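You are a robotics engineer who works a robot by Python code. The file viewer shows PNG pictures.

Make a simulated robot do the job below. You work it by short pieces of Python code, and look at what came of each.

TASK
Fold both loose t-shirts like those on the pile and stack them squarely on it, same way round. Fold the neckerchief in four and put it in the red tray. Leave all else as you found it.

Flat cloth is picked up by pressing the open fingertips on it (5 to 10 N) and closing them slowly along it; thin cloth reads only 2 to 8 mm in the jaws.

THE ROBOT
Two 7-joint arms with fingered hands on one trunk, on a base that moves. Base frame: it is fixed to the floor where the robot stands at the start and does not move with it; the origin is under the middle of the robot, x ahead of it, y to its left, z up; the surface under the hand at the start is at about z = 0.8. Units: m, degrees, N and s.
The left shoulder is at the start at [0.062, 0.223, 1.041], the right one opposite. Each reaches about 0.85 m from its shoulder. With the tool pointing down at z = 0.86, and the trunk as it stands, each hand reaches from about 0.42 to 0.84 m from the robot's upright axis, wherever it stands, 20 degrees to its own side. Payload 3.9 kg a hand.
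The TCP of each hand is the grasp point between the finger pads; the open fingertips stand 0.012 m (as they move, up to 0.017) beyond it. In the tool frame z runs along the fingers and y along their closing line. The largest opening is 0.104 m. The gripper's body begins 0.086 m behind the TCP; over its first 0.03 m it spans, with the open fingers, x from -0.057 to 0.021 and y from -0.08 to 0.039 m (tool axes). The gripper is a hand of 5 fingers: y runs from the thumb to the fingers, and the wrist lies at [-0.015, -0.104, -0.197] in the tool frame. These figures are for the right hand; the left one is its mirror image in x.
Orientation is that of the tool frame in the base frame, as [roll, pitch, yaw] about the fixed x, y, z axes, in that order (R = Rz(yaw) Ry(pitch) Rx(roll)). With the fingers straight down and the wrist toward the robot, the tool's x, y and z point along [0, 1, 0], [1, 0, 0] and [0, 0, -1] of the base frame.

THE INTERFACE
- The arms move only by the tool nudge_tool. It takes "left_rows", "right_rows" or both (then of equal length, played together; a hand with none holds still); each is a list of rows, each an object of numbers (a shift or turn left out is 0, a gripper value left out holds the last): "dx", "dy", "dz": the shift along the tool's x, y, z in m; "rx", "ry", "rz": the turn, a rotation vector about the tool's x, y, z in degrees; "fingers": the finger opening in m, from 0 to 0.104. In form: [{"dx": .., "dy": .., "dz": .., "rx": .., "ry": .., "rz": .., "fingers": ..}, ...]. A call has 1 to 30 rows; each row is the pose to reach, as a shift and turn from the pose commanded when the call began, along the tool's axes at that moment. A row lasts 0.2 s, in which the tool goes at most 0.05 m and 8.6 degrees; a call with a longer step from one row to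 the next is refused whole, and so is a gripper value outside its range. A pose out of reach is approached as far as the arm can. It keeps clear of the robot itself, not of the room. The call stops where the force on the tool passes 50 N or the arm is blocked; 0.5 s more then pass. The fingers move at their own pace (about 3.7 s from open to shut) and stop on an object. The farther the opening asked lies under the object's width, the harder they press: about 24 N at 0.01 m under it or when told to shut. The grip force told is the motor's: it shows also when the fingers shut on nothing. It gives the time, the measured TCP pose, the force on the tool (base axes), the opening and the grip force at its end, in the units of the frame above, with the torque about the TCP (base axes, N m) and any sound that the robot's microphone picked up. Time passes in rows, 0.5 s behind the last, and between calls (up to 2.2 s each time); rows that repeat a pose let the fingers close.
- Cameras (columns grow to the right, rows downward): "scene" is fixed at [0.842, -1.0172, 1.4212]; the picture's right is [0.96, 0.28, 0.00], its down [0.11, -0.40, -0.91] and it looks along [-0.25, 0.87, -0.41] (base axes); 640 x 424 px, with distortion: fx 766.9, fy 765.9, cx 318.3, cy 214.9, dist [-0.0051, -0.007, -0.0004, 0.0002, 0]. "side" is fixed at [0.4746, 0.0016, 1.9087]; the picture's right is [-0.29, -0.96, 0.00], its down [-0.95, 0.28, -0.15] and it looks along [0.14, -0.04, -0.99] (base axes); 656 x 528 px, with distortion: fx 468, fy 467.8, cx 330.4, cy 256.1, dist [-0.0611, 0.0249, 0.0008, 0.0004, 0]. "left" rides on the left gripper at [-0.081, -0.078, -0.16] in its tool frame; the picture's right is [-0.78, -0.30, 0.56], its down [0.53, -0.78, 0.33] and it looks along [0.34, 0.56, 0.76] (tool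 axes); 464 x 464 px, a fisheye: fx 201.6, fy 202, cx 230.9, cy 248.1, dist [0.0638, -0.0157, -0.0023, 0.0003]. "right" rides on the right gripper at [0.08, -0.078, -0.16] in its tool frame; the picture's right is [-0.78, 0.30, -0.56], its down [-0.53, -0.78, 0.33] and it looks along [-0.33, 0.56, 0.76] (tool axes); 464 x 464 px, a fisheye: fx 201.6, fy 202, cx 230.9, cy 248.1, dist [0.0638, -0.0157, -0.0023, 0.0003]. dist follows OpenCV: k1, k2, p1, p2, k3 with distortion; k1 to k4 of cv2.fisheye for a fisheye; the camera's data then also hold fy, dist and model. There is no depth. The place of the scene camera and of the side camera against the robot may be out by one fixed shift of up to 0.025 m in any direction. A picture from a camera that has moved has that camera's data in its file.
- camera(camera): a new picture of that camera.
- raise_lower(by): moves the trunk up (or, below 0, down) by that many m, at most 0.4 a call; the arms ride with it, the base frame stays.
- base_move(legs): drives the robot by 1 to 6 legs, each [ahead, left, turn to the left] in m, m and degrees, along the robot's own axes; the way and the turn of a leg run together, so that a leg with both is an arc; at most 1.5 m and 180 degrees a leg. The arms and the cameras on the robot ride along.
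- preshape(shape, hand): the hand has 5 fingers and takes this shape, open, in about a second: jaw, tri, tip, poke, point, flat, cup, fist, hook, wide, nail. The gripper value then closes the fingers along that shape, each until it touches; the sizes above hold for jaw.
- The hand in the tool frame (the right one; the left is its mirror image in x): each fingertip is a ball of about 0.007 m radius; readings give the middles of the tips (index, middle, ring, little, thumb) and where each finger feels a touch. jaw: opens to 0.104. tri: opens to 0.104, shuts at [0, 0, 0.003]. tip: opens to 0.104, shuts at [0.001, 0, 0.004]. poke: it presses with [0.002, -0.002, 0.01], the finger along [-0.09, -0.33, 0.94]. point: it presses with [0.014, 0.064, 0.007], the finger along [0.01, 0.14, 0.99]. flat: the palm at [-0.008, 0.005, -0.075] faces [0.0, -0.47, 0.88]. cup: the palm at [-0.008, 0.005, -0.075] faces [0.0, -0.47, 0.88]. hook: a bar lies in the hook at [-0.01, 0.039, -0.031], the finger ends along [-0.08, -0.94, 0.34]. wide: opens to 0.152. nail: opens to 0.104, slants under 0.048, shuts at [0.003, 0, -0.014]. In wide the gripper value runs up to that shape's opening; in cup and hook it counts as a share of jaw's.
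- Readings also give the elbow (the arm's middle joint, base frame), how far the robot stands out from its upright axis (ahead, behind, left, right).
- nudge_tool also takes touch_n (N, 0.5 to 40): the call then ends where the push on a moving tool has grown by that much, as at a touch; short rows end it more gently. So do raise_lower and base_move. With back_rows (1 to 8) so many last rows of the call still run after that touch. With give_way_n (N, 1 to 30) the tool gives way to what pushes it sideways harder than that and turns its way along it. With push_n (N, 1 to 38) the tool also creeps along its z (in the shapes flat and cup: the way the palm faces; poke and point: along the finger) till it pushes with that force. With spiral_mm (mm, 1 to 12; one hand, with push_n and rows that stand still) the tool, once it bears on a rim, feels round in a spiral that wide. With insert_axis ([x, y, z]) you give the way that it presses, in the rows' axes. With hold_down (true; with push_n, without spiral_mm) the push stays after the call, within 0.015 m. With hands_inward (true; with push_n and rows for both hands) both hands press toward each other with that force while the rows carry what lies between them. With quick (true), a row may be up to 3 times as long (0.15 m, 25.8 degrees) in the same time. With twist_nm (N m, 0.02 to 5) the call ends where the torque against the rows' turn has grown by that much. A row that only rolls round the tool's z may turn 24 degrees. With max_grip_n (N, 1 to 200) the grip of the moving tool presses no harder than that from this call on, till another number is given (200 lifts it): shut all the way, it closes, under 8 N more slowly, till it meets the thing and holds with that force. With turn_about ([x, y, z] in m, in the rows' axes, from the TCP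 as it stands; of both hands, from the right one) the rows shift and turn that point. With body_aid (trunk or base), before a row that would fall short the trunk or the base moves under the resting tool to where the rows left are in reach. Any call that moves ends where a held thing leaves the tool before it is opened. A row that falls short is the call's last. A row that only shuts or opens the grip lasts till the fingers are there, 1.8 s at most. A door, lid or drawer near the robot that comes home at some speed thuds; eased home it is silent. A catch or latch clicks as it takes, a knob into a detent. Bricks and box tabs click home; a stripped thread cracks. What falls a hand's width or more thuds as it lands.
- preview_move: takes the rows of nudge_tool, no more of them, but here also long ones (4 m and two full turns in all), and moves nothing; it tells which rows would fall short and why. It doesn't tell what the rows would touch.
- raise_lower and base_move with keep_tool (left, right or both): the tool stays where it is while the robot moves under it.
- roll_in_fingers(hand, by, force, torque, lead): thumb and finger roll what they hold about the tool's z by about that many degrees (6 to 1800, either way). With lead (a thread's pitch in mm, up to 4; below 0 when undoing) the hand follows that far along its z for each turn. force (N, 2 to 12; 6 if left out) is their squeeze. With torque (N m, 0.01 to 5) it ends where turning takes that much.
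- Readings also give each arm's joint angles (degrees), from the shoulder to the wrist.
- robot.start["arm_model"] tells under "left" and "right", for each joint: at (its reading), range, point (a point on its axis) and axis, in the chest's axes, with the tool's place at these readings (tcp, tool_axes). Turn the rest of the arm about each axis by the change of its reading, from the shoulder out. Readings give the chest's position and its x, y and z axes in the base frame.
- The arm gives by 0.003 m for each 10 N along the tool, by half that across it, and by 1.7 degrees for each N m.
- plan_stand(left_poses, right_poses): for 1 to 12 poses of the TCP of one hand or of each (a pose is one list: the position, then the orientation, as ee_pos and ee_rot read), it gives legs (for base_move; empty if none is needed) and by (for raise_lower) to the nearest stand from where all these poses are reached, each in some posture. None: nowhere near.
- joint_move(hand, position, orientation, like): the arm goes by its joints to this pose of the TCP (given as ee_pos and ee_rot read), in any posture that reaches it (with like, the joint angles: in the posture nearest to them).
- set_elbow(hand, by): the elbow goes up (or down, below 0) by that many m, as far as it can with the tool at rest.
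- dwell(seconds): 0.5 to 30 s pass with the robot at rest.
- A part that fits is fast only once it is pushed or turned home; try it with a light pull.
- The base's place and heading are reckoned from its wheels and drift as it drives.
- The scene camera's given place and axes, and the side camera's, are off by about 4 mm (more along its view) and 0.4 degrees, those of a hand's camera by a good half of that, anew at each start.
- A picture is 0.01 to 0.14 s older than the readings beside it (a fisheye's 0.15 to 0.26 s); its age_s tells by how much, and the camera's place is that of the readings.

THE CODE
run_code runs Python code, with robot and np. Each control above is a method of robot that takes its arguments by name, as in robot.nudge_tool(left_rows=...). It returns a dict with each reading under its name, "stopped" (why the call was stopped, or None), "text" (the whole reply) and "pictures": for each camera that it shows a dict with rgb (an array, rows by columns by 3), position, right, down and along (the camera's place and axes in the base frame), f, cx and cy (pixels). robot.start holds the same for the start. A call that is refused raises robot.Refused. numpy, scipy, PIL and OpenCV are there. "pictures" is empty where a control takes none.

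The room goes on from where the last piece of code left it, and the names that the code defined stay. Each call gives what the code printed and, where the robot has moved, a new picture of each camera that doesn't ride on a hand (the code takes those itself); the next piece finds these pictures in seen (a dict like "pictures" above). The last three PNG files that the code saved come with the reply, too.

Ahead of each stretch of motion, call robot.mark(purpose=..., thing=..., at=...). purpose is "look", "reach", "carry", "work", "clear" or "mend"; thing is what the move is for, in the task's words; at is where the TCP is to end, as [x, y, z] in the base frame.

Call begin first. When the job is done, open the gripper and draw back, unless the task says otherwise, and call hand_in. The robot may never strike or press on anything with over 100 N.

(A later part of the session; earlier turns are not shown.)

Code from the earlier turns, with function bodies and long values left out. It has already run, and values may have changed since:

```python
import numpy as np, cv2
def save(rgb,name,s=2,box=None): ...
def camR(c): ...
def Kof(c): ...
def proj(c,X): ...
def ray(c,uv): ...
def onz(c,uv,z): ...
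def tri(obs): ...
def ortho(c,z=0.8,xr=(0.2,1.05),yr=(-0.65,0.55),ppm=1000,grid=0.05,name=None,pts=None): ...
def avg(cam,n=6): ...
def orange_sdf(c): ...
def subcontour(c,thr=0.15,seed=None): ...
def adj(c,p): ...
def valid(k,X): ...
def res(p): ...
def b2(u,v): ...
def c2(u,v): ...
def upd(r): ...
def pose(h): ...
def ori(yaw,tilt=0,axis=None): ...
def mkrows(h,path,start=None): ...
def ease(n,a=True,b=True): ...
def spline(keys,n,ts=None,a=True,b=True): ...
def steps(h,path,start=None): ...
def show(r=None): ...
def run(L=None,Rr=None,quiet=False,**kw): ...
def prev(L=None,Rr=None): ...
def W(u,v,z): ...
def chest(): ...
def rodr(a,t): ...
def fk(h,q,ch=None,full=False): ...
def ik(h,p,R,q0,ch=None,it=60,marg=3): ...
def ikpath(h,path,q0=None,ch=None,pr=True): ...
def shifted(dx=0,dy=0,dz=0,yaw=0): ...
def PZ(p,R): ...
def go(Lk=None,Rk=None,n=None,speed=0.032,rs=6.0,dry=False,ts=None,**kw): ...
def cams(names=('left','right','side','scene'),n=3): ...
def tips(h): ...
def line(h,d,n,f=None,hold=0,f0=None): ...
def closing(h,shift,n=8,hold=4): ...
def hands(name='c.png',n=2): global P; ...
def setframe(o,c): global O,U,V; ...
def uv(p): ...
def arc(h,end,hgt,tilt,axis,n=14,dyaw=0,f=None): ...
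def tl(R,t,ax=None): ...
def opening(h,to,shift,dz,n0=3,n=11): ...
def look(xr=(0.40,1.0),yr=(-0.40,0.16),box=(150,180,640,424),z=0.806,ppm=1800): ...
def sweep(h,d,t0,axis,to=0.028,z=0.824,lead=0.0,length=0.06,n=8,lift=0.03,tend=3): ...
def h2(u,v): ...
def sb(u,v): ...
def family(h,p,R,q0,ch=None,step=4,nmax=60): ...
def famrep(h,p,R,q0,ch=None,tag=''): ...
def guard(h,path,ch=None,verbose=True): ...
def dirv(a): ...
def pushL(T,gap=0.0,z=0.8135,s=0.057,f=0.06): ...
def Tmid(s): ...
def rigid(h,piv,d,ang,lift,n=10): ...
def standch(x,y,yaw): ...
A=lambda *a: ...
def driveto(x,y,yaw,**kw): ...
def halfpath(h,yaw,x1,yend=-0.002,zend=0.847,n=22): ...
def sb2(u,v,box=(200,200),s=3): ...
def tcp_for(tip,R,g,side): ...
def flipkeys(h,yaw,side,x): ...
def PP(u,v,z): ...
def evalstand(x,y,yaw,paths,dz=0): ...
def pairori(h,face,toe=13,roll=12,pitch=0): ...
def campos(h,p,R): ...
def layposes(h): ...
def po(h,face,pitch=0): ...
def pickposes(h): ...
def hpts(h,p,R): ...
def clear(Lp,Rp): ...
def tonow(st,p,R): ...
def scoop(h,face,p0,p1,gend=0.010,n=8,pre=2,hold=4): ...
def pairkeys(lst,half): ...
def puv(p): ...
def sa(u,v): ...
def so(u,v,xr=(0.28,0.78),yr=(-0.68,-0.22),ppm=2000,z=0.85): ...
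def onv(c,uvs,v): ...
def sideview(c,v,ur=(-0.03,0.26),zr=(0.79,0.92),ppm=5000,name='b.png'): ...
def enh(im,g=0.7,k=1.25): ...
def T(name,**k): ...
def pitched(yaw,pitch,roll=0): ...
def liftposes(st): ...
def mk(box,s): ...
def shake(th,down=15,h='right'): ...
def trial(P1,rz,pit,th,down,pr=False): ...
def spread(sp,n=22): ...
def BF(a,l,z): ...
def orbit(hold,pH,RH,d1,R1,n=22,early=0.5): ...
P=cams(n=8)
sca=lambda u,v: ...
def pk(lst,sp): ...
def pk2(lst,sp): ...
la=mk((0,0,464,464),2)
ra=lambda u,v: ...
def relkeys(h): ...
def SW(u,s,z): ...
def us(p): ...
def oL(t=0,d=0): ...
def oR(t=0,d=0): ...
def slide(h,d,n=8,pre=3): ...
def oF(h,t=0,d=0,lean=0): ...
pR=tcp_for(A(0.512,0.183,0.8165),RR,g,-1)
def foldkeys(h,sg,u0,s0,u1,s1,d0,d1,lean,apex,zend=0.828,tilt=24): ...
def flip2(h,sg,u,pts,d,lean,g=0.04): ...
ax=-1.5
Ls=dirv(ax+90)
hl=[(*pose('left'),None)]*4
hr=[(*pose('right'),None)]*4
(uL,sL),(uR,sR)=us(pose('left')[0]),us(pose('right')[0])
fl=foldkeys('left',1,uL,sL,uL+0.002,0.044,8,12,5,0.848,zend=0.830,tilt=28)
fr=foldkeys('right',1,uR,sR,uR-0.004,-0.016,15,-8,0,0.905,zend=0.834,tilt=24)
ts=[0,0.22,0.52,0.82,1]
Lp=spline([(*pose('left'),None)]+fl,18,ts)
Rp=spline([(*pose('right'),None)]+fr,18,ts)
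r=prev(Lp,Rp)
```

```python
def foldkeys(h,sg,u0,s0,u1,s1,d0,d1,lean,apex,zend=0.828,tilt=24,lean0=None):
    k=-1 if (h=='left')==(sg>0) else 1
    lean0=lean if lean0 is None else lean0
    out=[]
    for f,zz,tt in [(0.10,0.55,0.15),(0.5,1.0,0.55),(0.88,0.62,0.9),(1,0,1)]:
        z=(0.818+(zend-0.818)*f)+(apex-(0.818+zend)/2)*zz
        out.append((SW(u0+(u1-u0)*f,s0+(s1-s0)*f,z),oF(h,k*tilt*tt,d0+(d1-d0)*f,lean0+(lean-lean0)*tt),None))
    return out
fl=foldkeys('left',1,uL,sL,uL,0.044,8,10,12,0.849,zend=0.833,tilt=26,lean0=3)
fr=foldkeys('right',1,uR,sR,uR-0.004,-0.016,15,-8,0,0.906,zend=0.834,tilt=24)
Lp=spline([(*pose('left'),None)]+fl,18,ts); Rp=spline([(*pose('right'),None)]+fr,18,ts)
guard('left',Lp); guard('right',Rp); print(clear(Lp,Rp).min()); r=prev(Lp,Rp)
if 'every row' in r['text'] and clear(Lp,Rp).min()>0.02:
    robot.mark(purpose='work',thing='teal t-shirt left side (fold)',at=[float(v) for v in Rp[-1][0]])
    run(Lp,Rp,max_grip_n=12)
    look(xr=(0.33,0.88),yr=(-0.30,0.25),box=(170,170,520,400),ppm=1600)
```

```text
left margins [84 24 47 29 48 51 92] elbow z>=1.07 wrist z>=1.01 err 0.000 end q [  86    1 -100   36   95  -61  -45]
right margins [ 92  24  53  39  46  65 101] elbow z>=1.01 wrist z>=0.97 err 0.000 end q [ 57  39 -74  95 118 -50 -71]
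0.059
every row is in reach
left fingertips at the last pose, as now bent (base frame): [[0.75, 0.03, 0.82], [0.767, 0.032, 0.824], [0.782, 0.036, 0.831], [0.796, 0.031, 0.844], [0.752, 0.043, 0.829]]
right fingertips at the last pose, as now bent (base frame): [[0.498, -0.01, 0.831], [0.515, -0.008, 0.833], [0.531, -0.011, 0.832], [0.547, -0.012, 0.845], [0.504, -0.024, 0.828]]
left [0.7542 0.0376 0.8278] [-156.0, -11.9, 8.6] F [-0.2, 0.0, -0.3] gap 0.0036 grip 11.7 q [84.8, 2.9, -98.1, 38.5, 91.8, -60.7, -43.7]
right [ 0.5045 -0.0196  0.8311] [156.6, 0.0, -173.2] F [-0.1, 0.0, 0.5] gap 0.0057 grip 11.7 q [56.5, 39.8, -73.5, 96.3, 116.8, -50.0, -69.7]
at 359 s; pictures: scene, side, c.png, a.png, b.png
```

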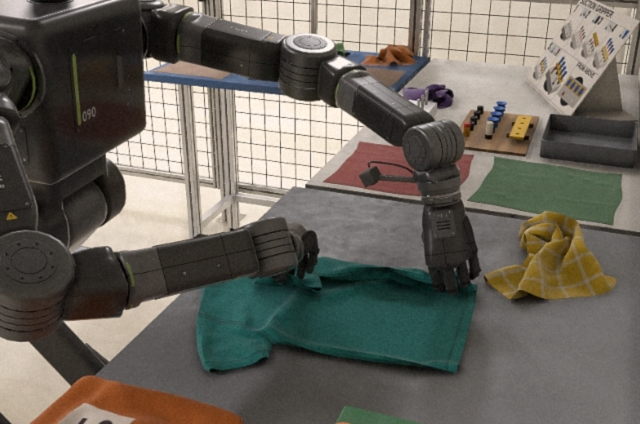

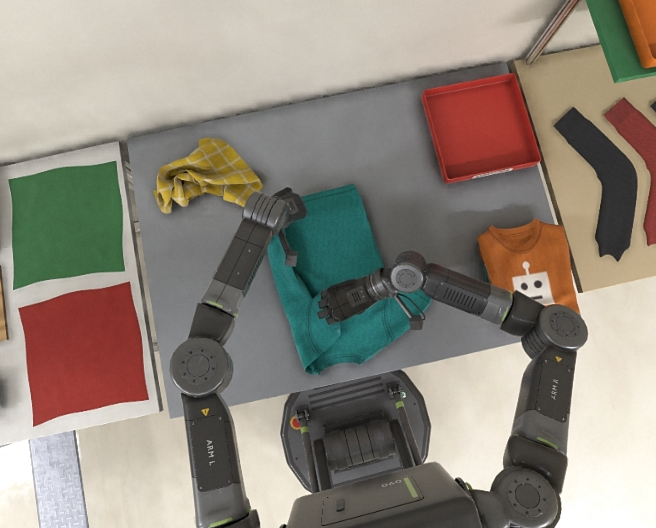

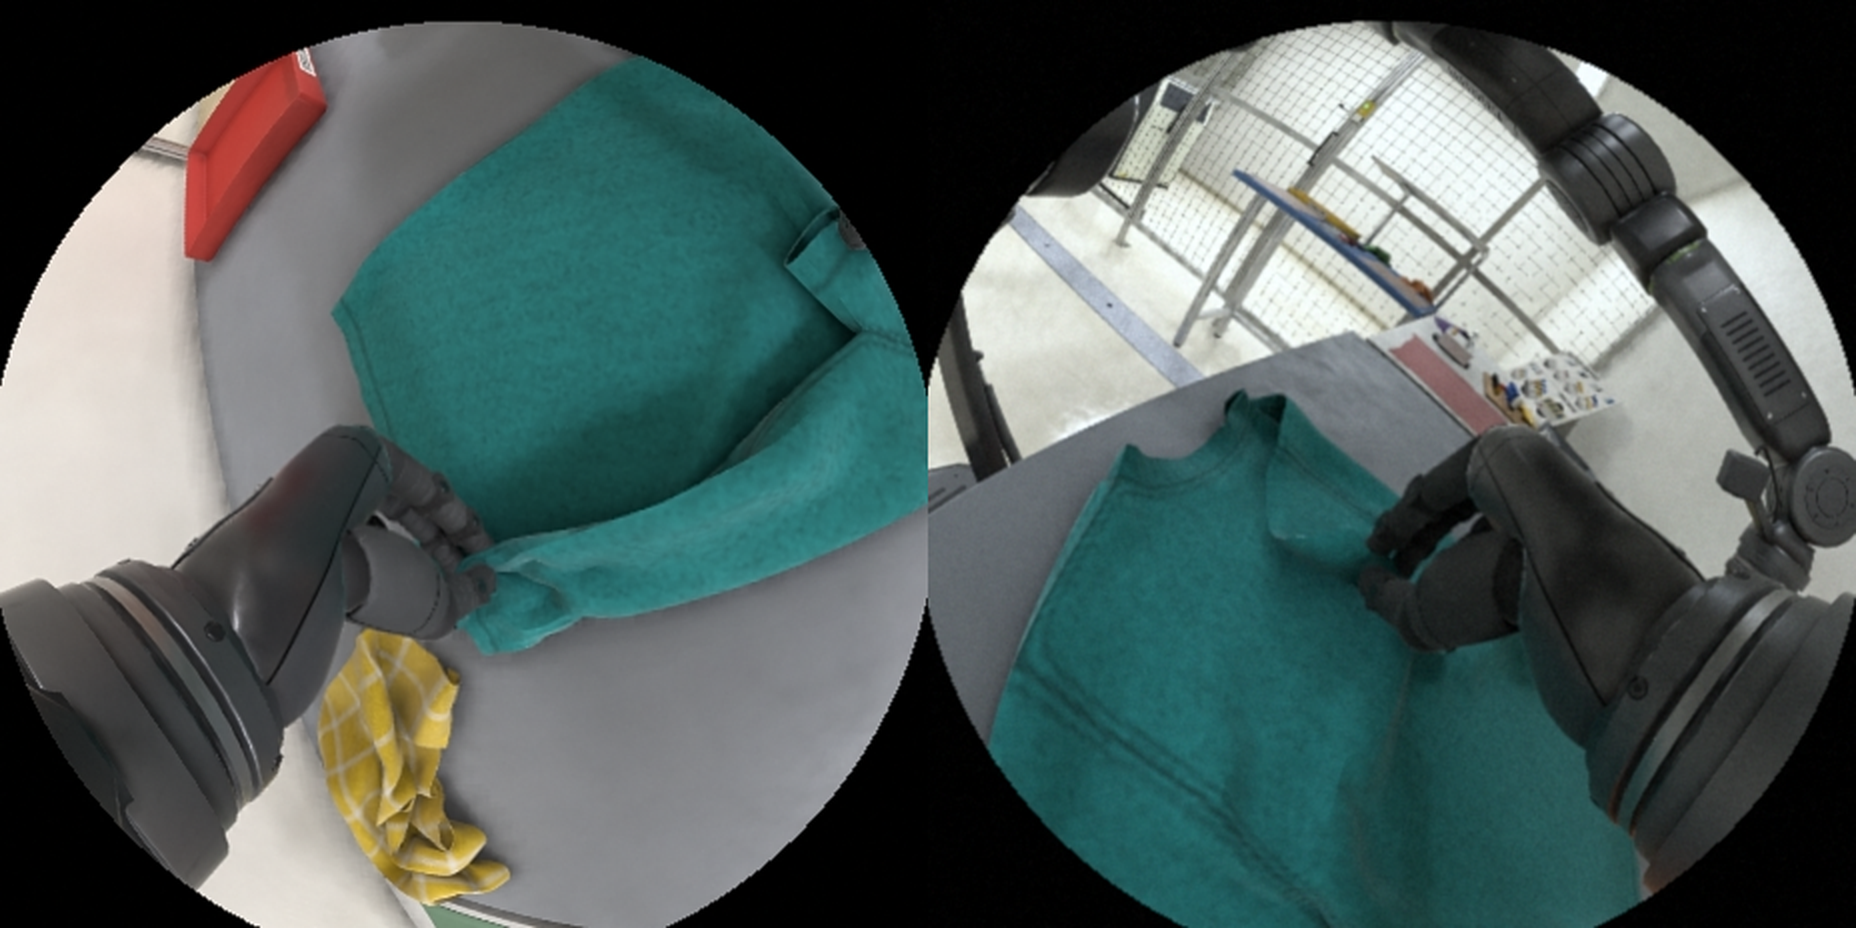

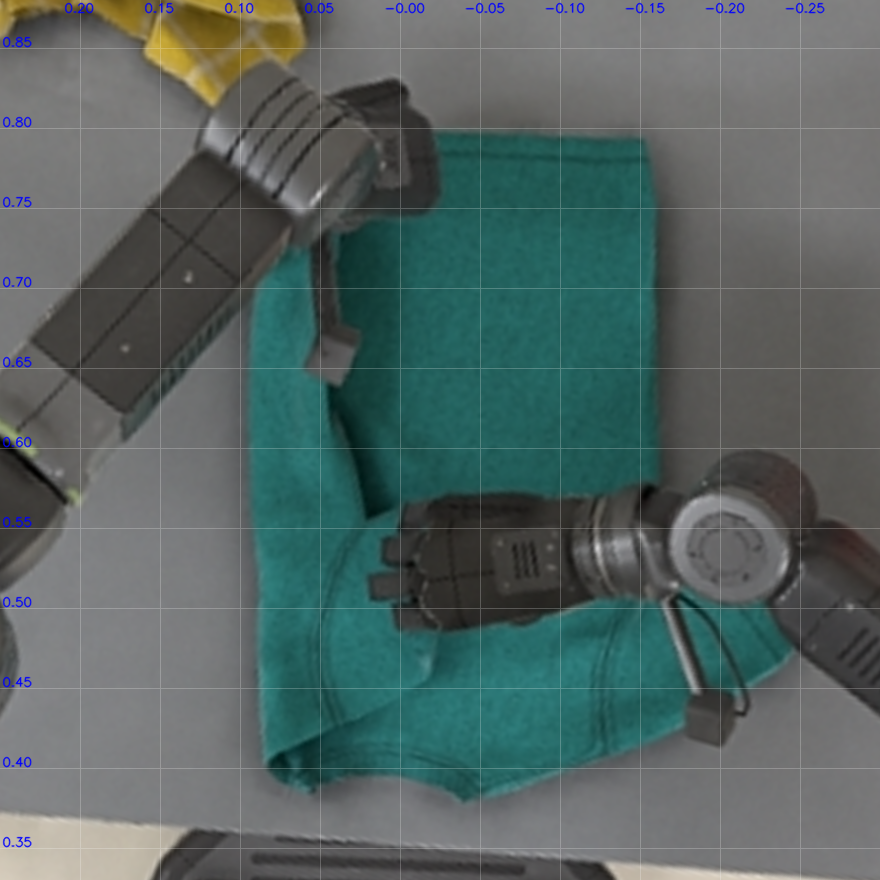

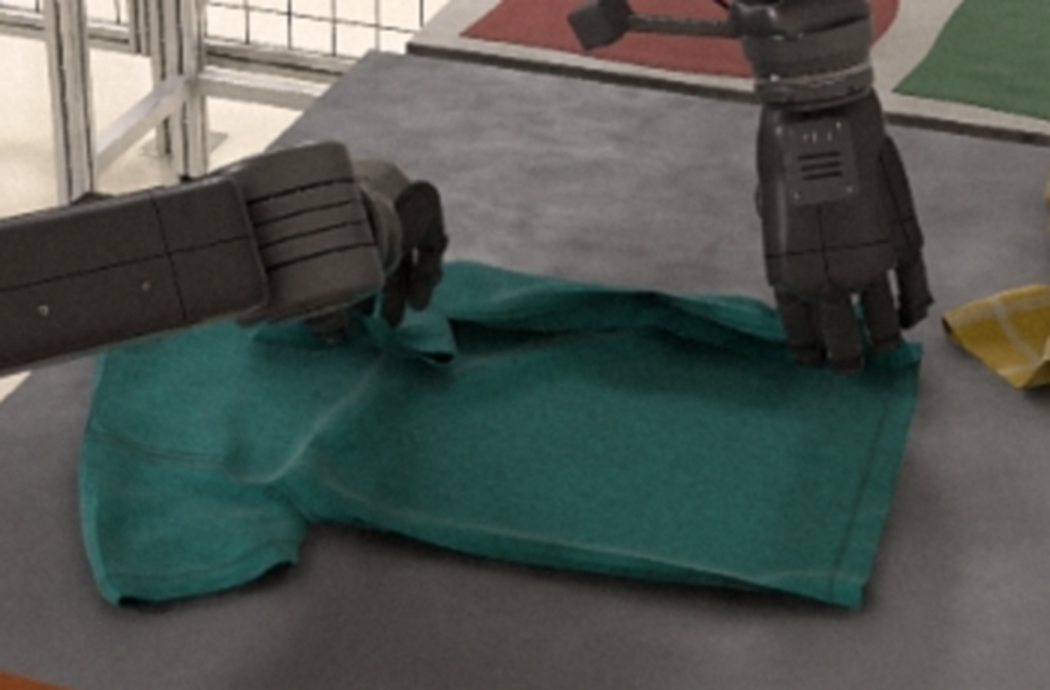

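```python
for nm,q in [('outer1',(585,620)),('outer2',(520,650)),('outer3',(480,652)),('outer4',(700,598)),('outer5',(850,545))]:
    print(nm,np.round(onz(P['left'],la(*q),0.812)[0],3))
for nm,q in [('edge1',(520,545)),('edge2',(620,518)),('edge3',(720,470)),('edge4',(790,395)),('pit',(860,335))]:
    print(nm,[np.round(onz(P['left'],la(*q),z)[0],3) for z in (0.825,0.84)])
save(enh(P['left']['rgb']),'a.png',5,(190,150,464,350))
save(enh(P['right']['rgb']),'b.png',5,(80,170,330,380))
save(enh(P['scene']['rgb']),'c.png',6,(250,230,490,330))
```

```text
outer1 [0.715 0.081 0.812]
outer2 [0.756 0.088 0.812]
outer3 [0.781 0.084 0.812]
outer4 [0.662 0.087 0.812]
outer5 [0.595 0.089 0.812]
edge1 [array([0.725, 0.036, 0.825]), array([0.717, 0.035, 0.84 ])]
edge2 [array([0.678, 0.041, 0.825]), array([0.675, 0.04 , 0.84 ])]
edge3 [array([0.635, 0.039, 0.825]), array([0.636, 0.038, 0.84 ])]
edge4 [array([0.599, 0.026, 0.825]), array([0.603, 0.026, 0.84 ])]
pit [array([0.563, 0.018, 0.825]), array([0.57 , 0.019, 0.84 ])]
at 359 s; pictures: a.png, b.png, c.png
```

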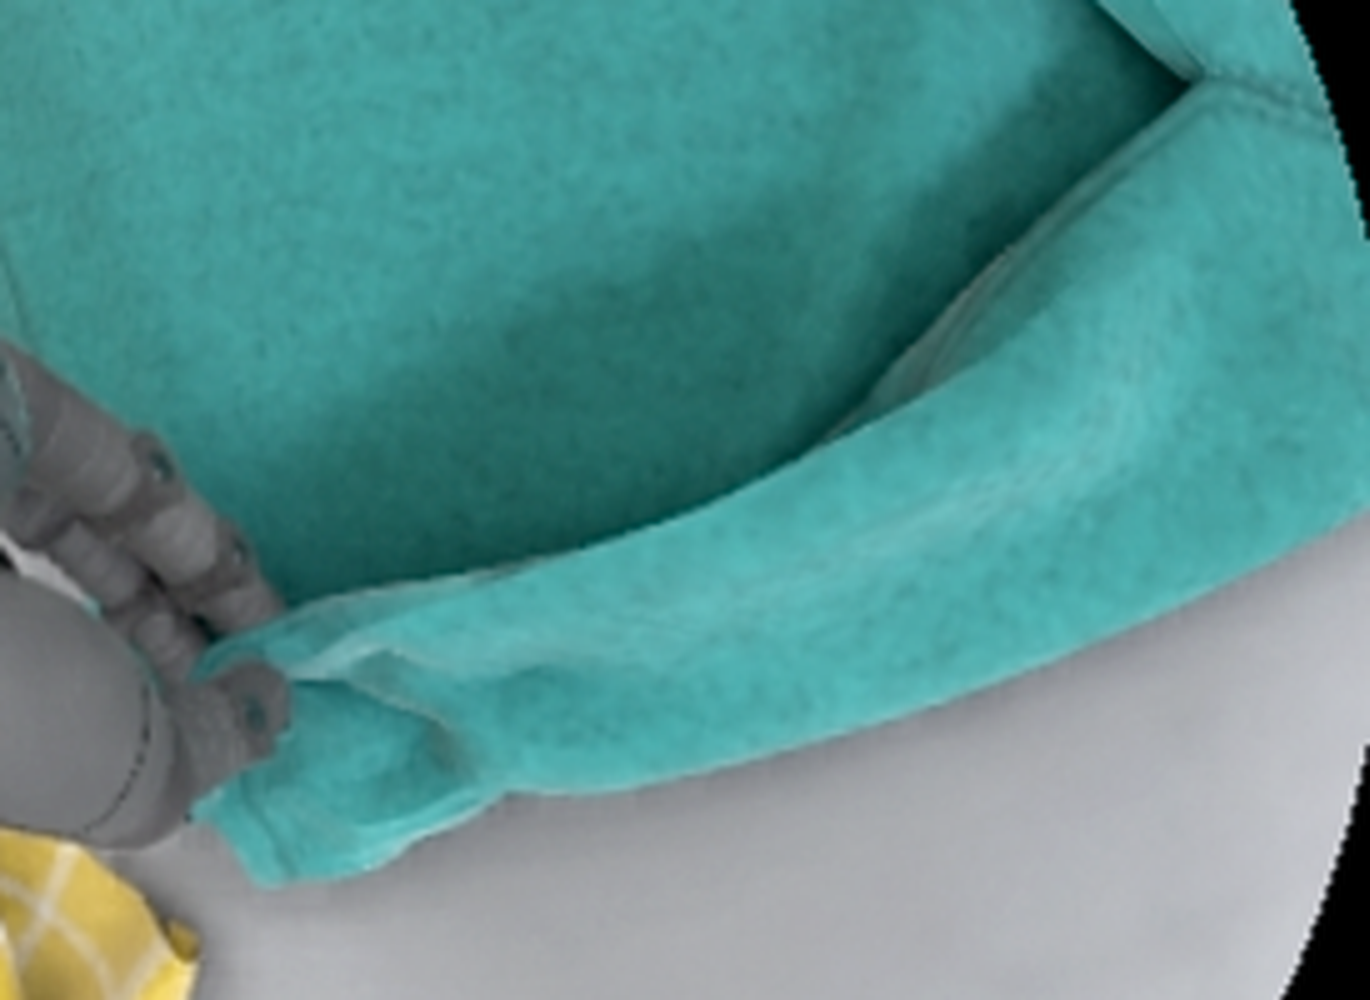

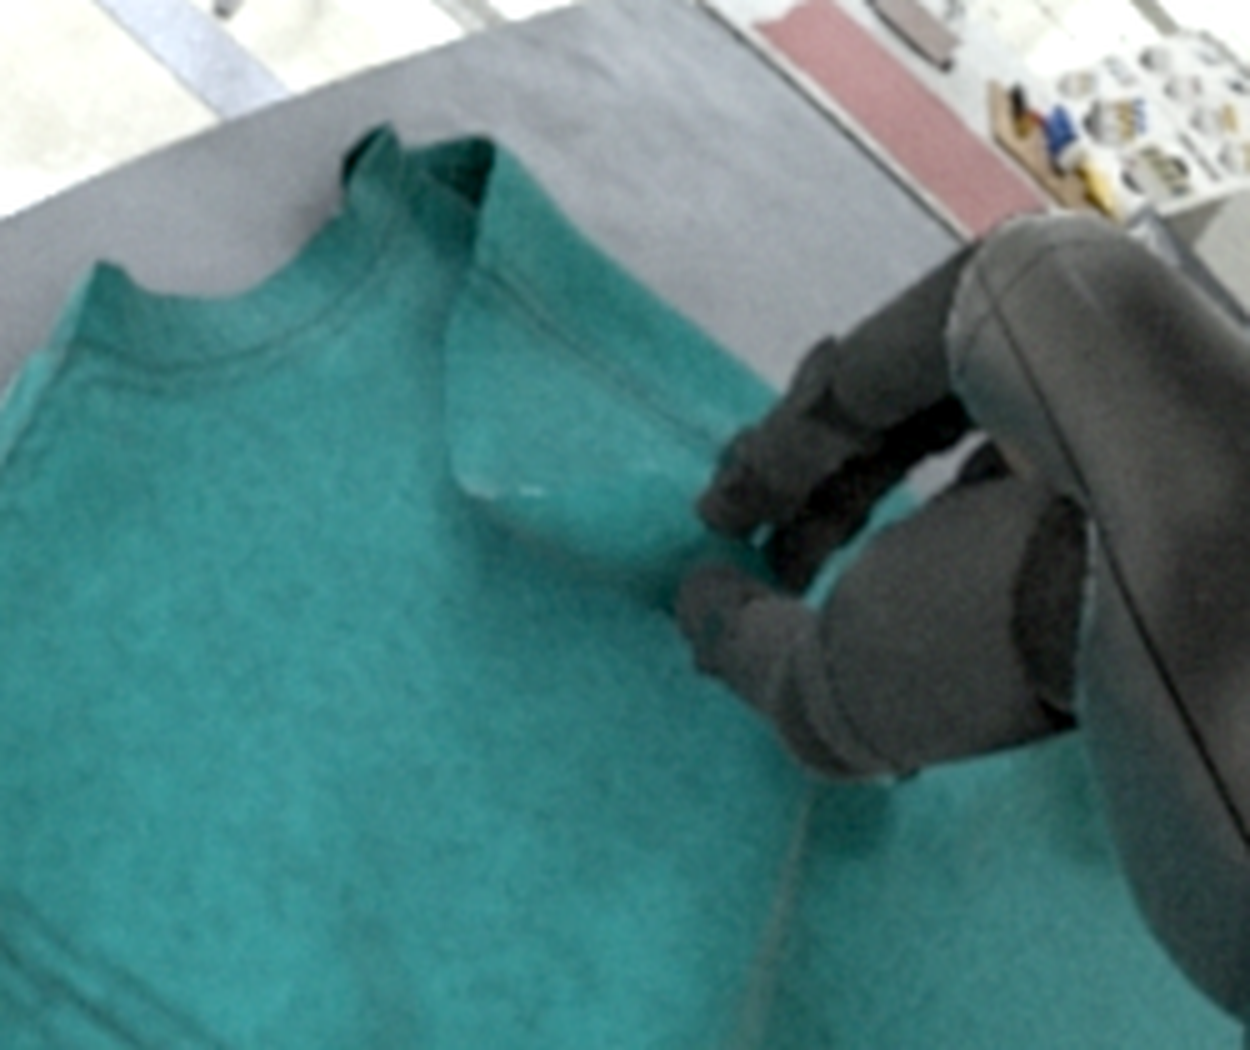

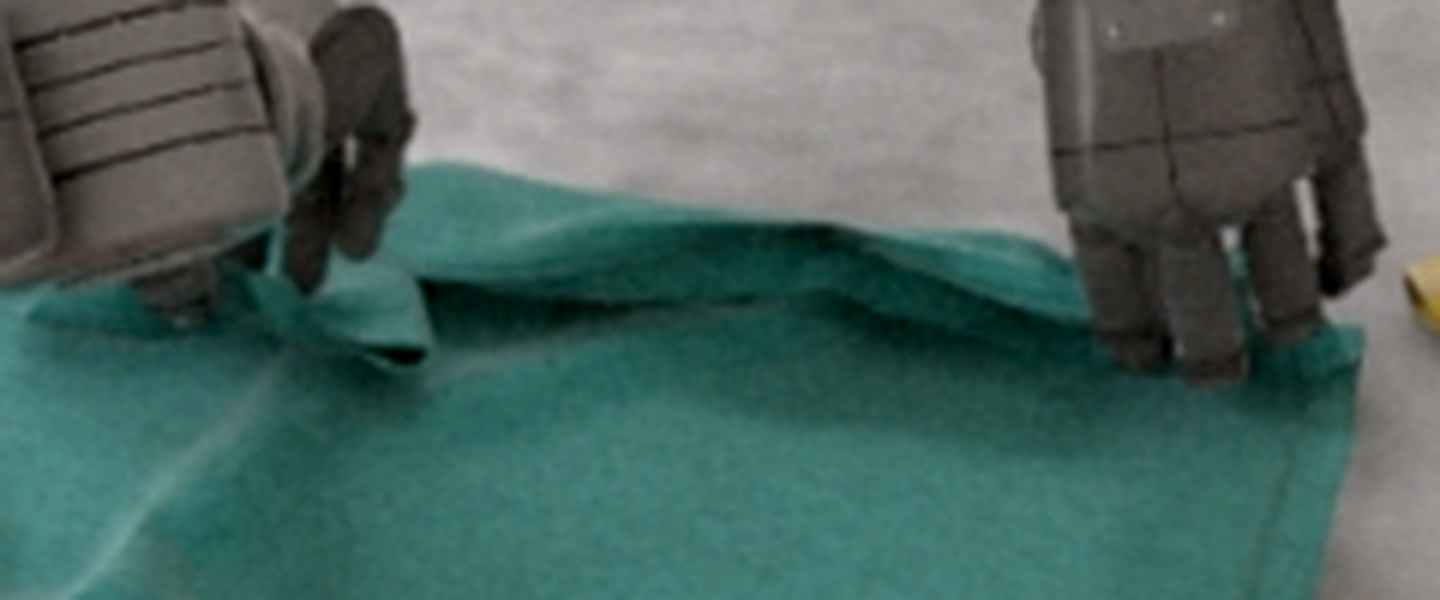

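```python
pl,Rl=pose('left'); pr,Rr_=pose('right')
uL,sL=us(pl); uR,sR=us(pr); print(uL,sL,uR,sR)
Lp=spline([(pl,Rl,None),(SW(uL-0.002,0.016,0.828),oF('left',-26,14,13),None)],5)
Rp=spline([(pr,Rr_,None),(SW(uR,sR-0.005,0.830),Rr_,None)],5)
fl=flip2('left',1,uL-0.002,[(0.03,0.834,-16,0.018),(0.046,0.830,-2,0.036)],20,10,0.036)+flip2('left',1,uL-0.002,[(0.034,0.821,8,0.036),(0.005,0.819,10,0.036),(-0.016,0.819,10,0.036),(-0.022,0.86,6,0.036)],30,9,0.036)
fr=flip2('right',1,uR+0.008,[(-0.008,0.839,-14,0.018),(0.008,0.836,0,0.036),(-0.004,0.826,10,0.036),(-0.035,0.824,12,0.036),(-0.062,0.823,12,0.036),(-0.074,0.865,6,0.036)],-3,0,0.036)
ts=[0,3,6,8.5,11,13,16]
Lq=spline([Lp[-1]]+fl,18,ts,a=False); Rq=spline([Rp[-1]]+fr,18,ts,a=False)
Lp=Lp+Lq; Rp=Rp+Rq
guard('left',Lp); guard('right',Rp); print(clear(Lp,Rp).min(),steps('left',Lp),steps('right',Rp)); r=prev(Lp,Rp)
if 'every row' in r['text'] and clear(Lp,Rp).min()>0.02:
    robot.mark(purpose='work',thing='teal t-shirt left side (lay flap down)',at=[float(v) for v in Lp[-1][0]])
    run(Lp,Rp,max_grip_n=12)
    look(xr=(0.33,0.88),yr=(-0.30,0.25),box=(170,170,520,400),ppm=1600)
```

```text
0.373 0.044 0.125 -0.019
left margins [ 85  22  48  33  66  54 128] elbow z>=1.06 wrist z>=0.99 err 0.000 end q [ 81  13 -91  57  90 -34 -22]
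right margins [ 91  54  55  37  47  54 101] elbow z>=1.01 wrist z>=0.97 err 0.000 end q [ 79  44 -87 107  97 -61 -37]
0.052 [np.float64(0.012846803299257381), np.float64(5.419837001821971)] [np.float64(0.01410511514577787), np.float64(4.560033141669442)]
every row is in reach
left fingertips at the last pose, as now bent (base frame): [[0.76, -0.062, 0.865], [0.774, -0.053, 0.868], [0.786, -0.04, 0.873], [0.796, -0.033, 0.886], [0.757, -0.045, 0.865]]
right fingertips at the last pose, as now bent (base frame): [[0.506, -0.09, 0.867], [0.522, -0.091, 0.868], [0.539, -0.094, 0.87], [0.554, -0.09, 0.883], [0.511, -0.104, 0.871]]
left [ 0.7603 -0.0505  0.8682] [169.5, -7.8, 28.8] F [0.0, 0.0, -0.2] gap 0.0354 grip 0.0 q [82.5, 13.1, -93.4, 58.0, 91.9, -32.1, -20.4]
right [ 0.5117 -0.0983  0.8711] [-174.0, 0.0, -178.8] F [-0.5, -0.3, -0.1] gap 0.0367 grip 0.0 q [79.6, 44.3, -87.5, 107.2, 96.7, -60.3, -36.6]
at 364 s; pictures: scene, side, c.png, a.png, b.png
```

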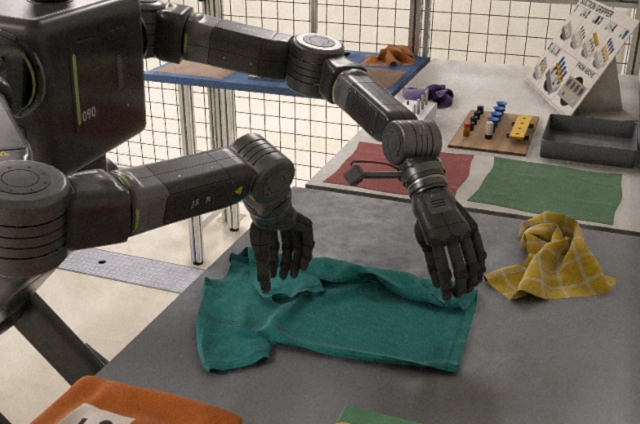

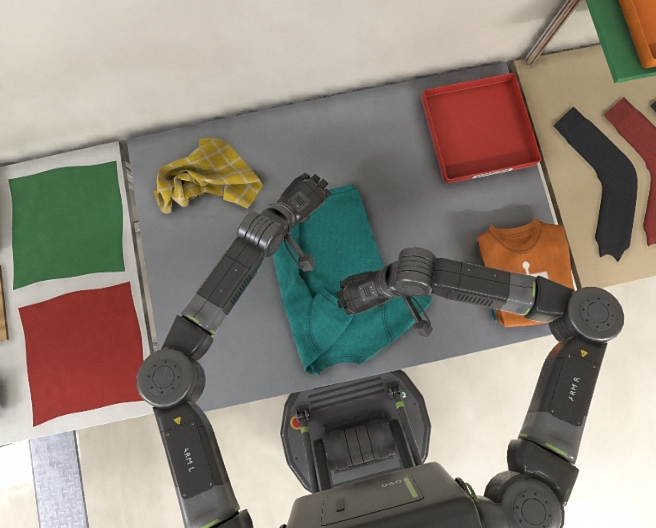

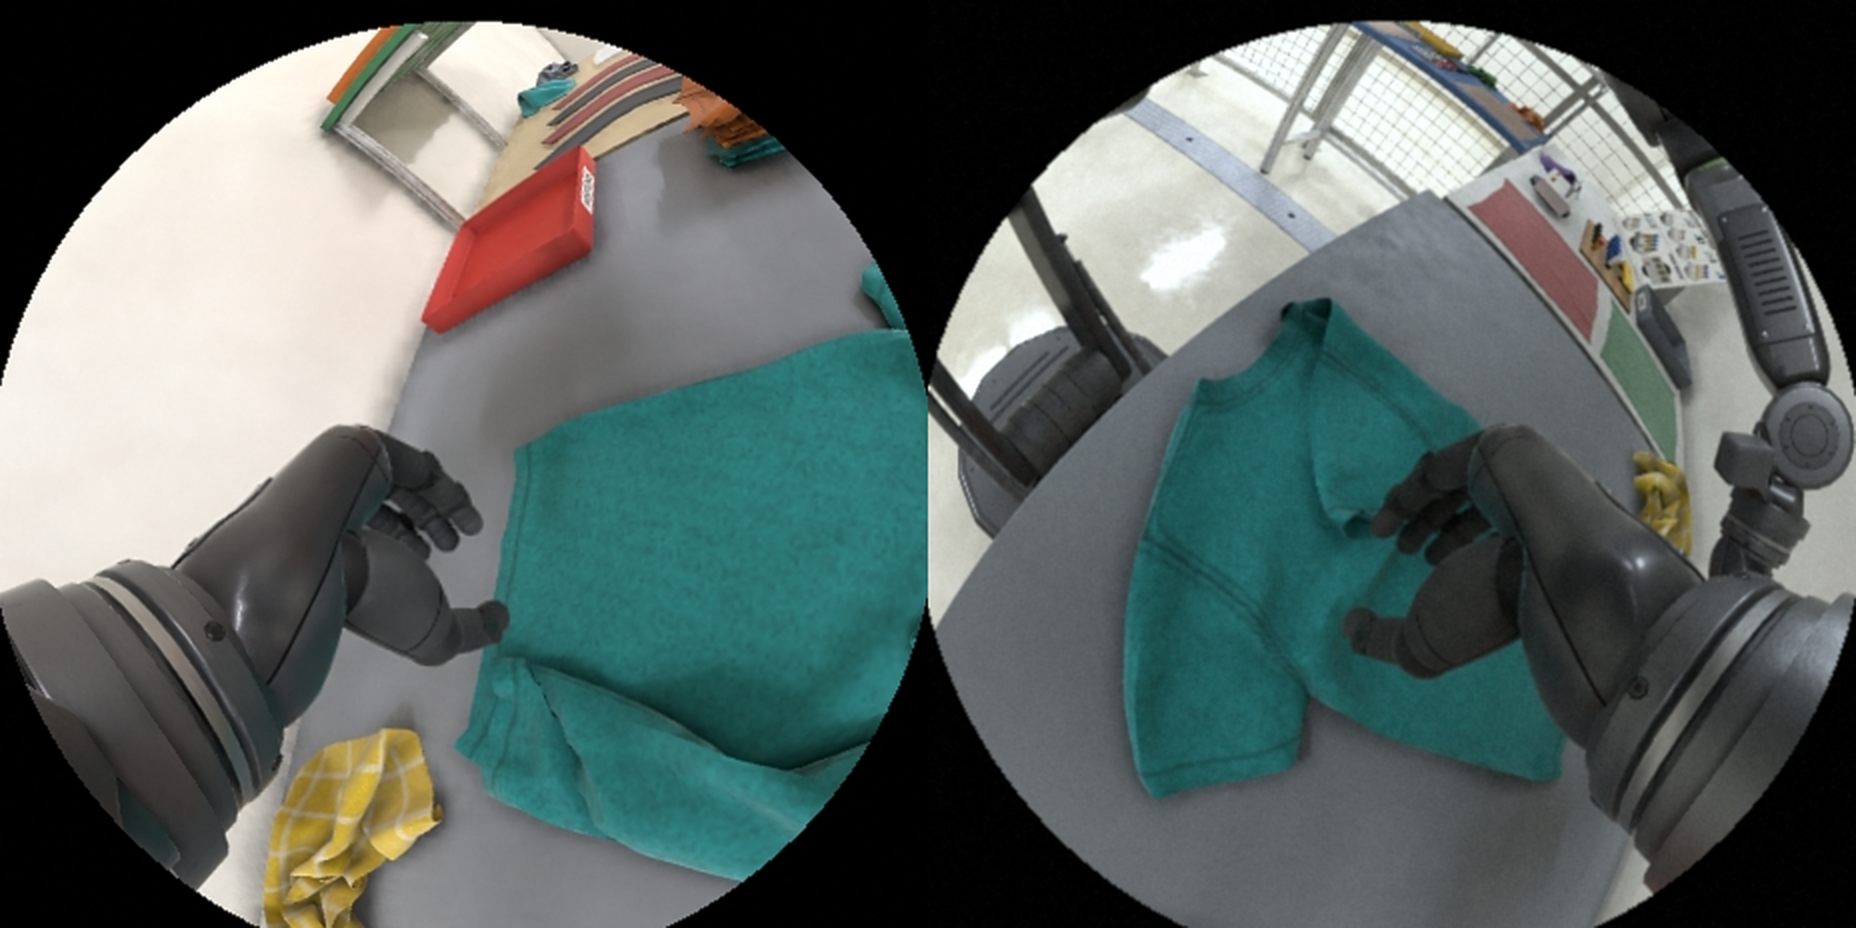

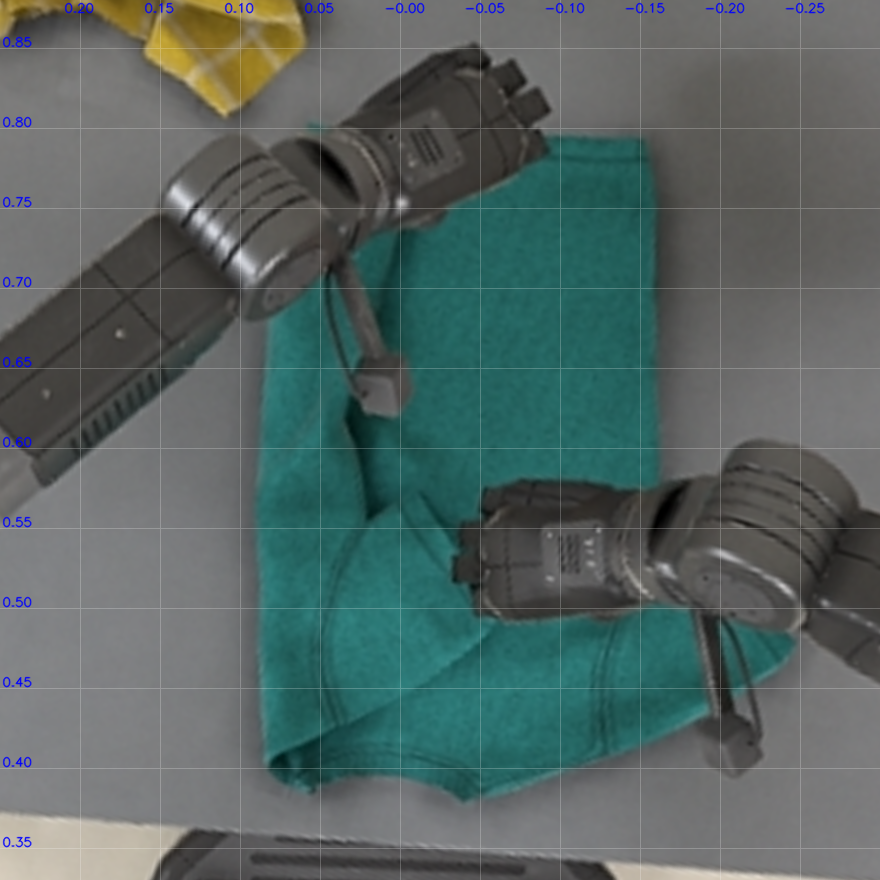

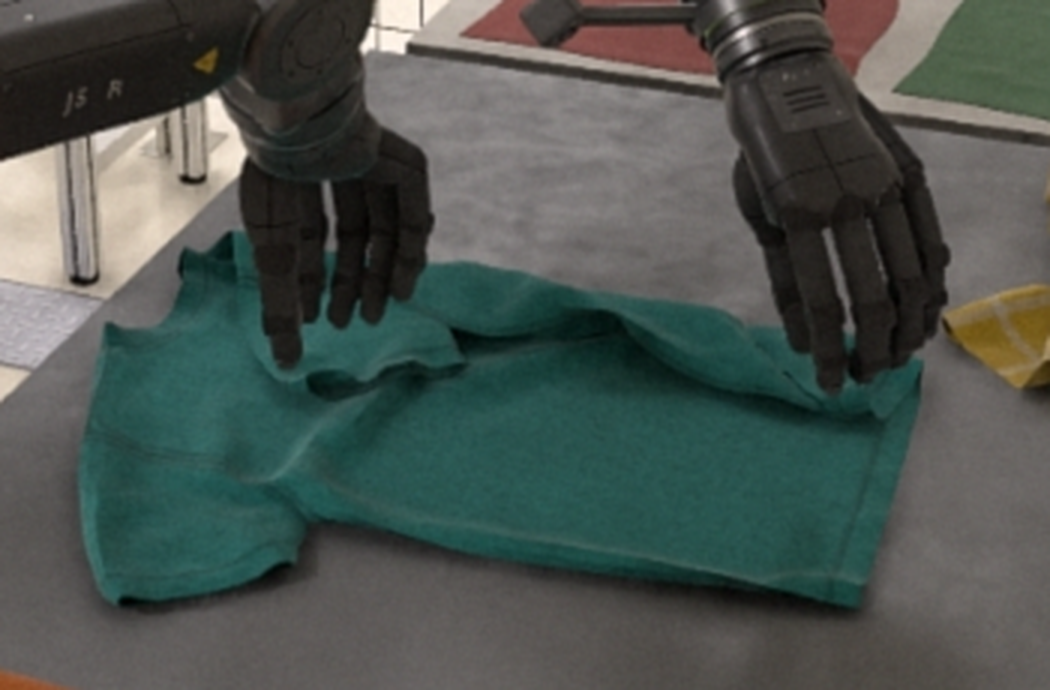

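```python
g=0.036
RR=oF('right',2,8,3); RL=oF('left',-1,15,0)
pR=tcp_for(A(0.754,-0.117,0.8175),RR,g,1); pL=tcp_for(A(0.483,-0.194,0.8165),RL,g,-1)
Lk=[(A(0.66,0.0,0.895),oF('left',4,24,4),g),(A(0.52,-0.02,0.90),oF('left',0,20,0),g),(pL+A(0.0,0.035,0.045),RL,g),(pL,RL,g)]
Rk=[(A(0.575,-0.175,0.885),oF('right',-3,0,0),g),(A(0.72,-0.175,0.875),oF('right',0,6,2),g),(pR+A(-0.002,-0.004,0.025),RR,g),(pR,RR,g)]
Lp=spline([(*pose('left'),None)]+Lk,24,[0,0.3,0.56,0.86,1]); Rp=spline([(*pose('right'),None)]+Rk,20,[0,0.25,0.62,0.85,1]); Rp+=[Rp[-1]]*4
def ys(x,y): return us((x,y))
(uR,sR),(uL,sL)=ys(0.754,-0.128),ys(0.485,-0.2)
fr=foldkeys('right',-1,uR,sR,uR,ys(0.754,-0.026)[1],8,14,12,0.853,zend=0.832,tilt=26,lean0=3)
fl=foldkeys('left',-1,uL,sL,uL,ys(0.485,0.038)[1],15,-8,0,0.915,zend=0.845,tilt=24)
guard('left',Lp+fl); guard('right',Rp+fr); print(clear(Lp,Rp),clear(fl,fr),steps('left',Lp),steps('right',Rp)); r=prev(Lp,Rp)
```

```text
left margins [ 78  18  44  32  39  69 100] elbow z>=1.05 wrist z>=0.98 err 0.000 end q [ 64  47 -85 103 125 -41 -72]
right margins [84 14 50 19 49 44 86] elbow z>=1.08 wrist z>=1.01 err 0.000 end q [ 84  -9 -97  21  95 -62 -49]
[0.063 0.068 0.079 0.097 0.112 0.094 0.071 0.053 0.048 0.066 0.098 0.129
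 0.148 0.142 0.12  0.098 0.083 0.077 0.077 0.08  0.082 0.083 0.085 0.086] [0.088 0.078 0.08  0.093] [np.float64(0.036868354260802136), np.float64(1.5146682953957495)] [np.float64(0.028734764833977782), np.float64(1.1617364536182098)]
every row is in reach
left fingertips at the last pose, as now bent (base frame): [[0.489, -0.245, 0.815], [0.506, -0.24, 0.815], [0.523, -0.237, 0.819], [0.538, -0.236, 0.831], [0.483, -0.194, 0.817]]
right fingertips at the last pose, as now bent (base frame): [[0.748, -0.116, 0.818], [0.765, -0.119, 0.819], [0.782, -0.121, 0.824], [0.796, -0.122, 0.837], [0.746, -0.167, 0.817]]
at 364 s; pictures: scene, side
```

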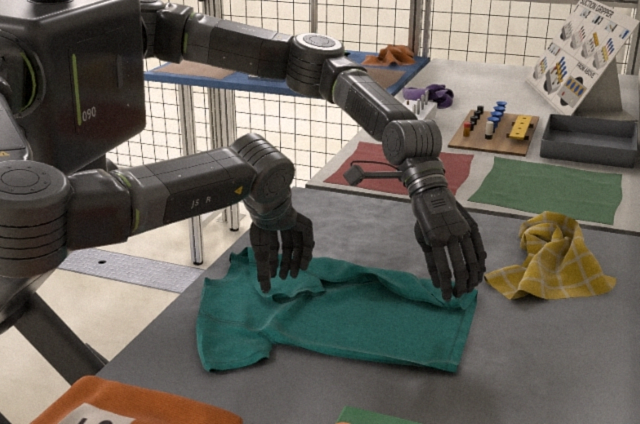

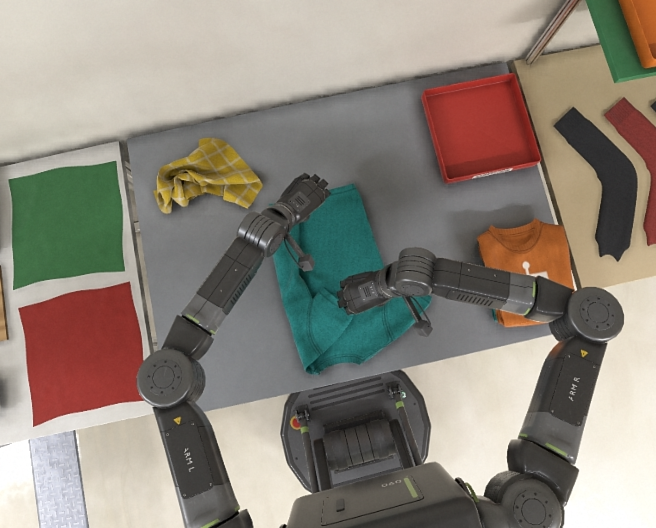

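```python
robot.mark(purpose='reach',thing='teal t-shirt right cuff and hem corner',at=[float(v) for v in pL])
run(Lp,Rp)
look(xr=(0.33,0.88),yr=(-0.33,0.22),box=(150,170,520,420),ppm=1600)
```

```text
left [ 0.4893 -0.2192  0.8193] [-178.8, -0.1, 13.5] F [-0.2, 0.0, 0.0] gap 0.0354 grip 0.0 q [77.0, -3.9, -97.0, 81.6, 63.7, -47.6, 19.1]
right [ 0.7496 -0.1418  0.821 ] [177.8, 2.9, 170.6] F [-0.2, 0.0, 0.1] gap 0.0367 grip 0.0 q [76.6, 12.9, -74.8, 25.0, 112.1, -69.1, -84.1]
at 370 s; pictures: scene, side, c.png, a.png, b.png
```

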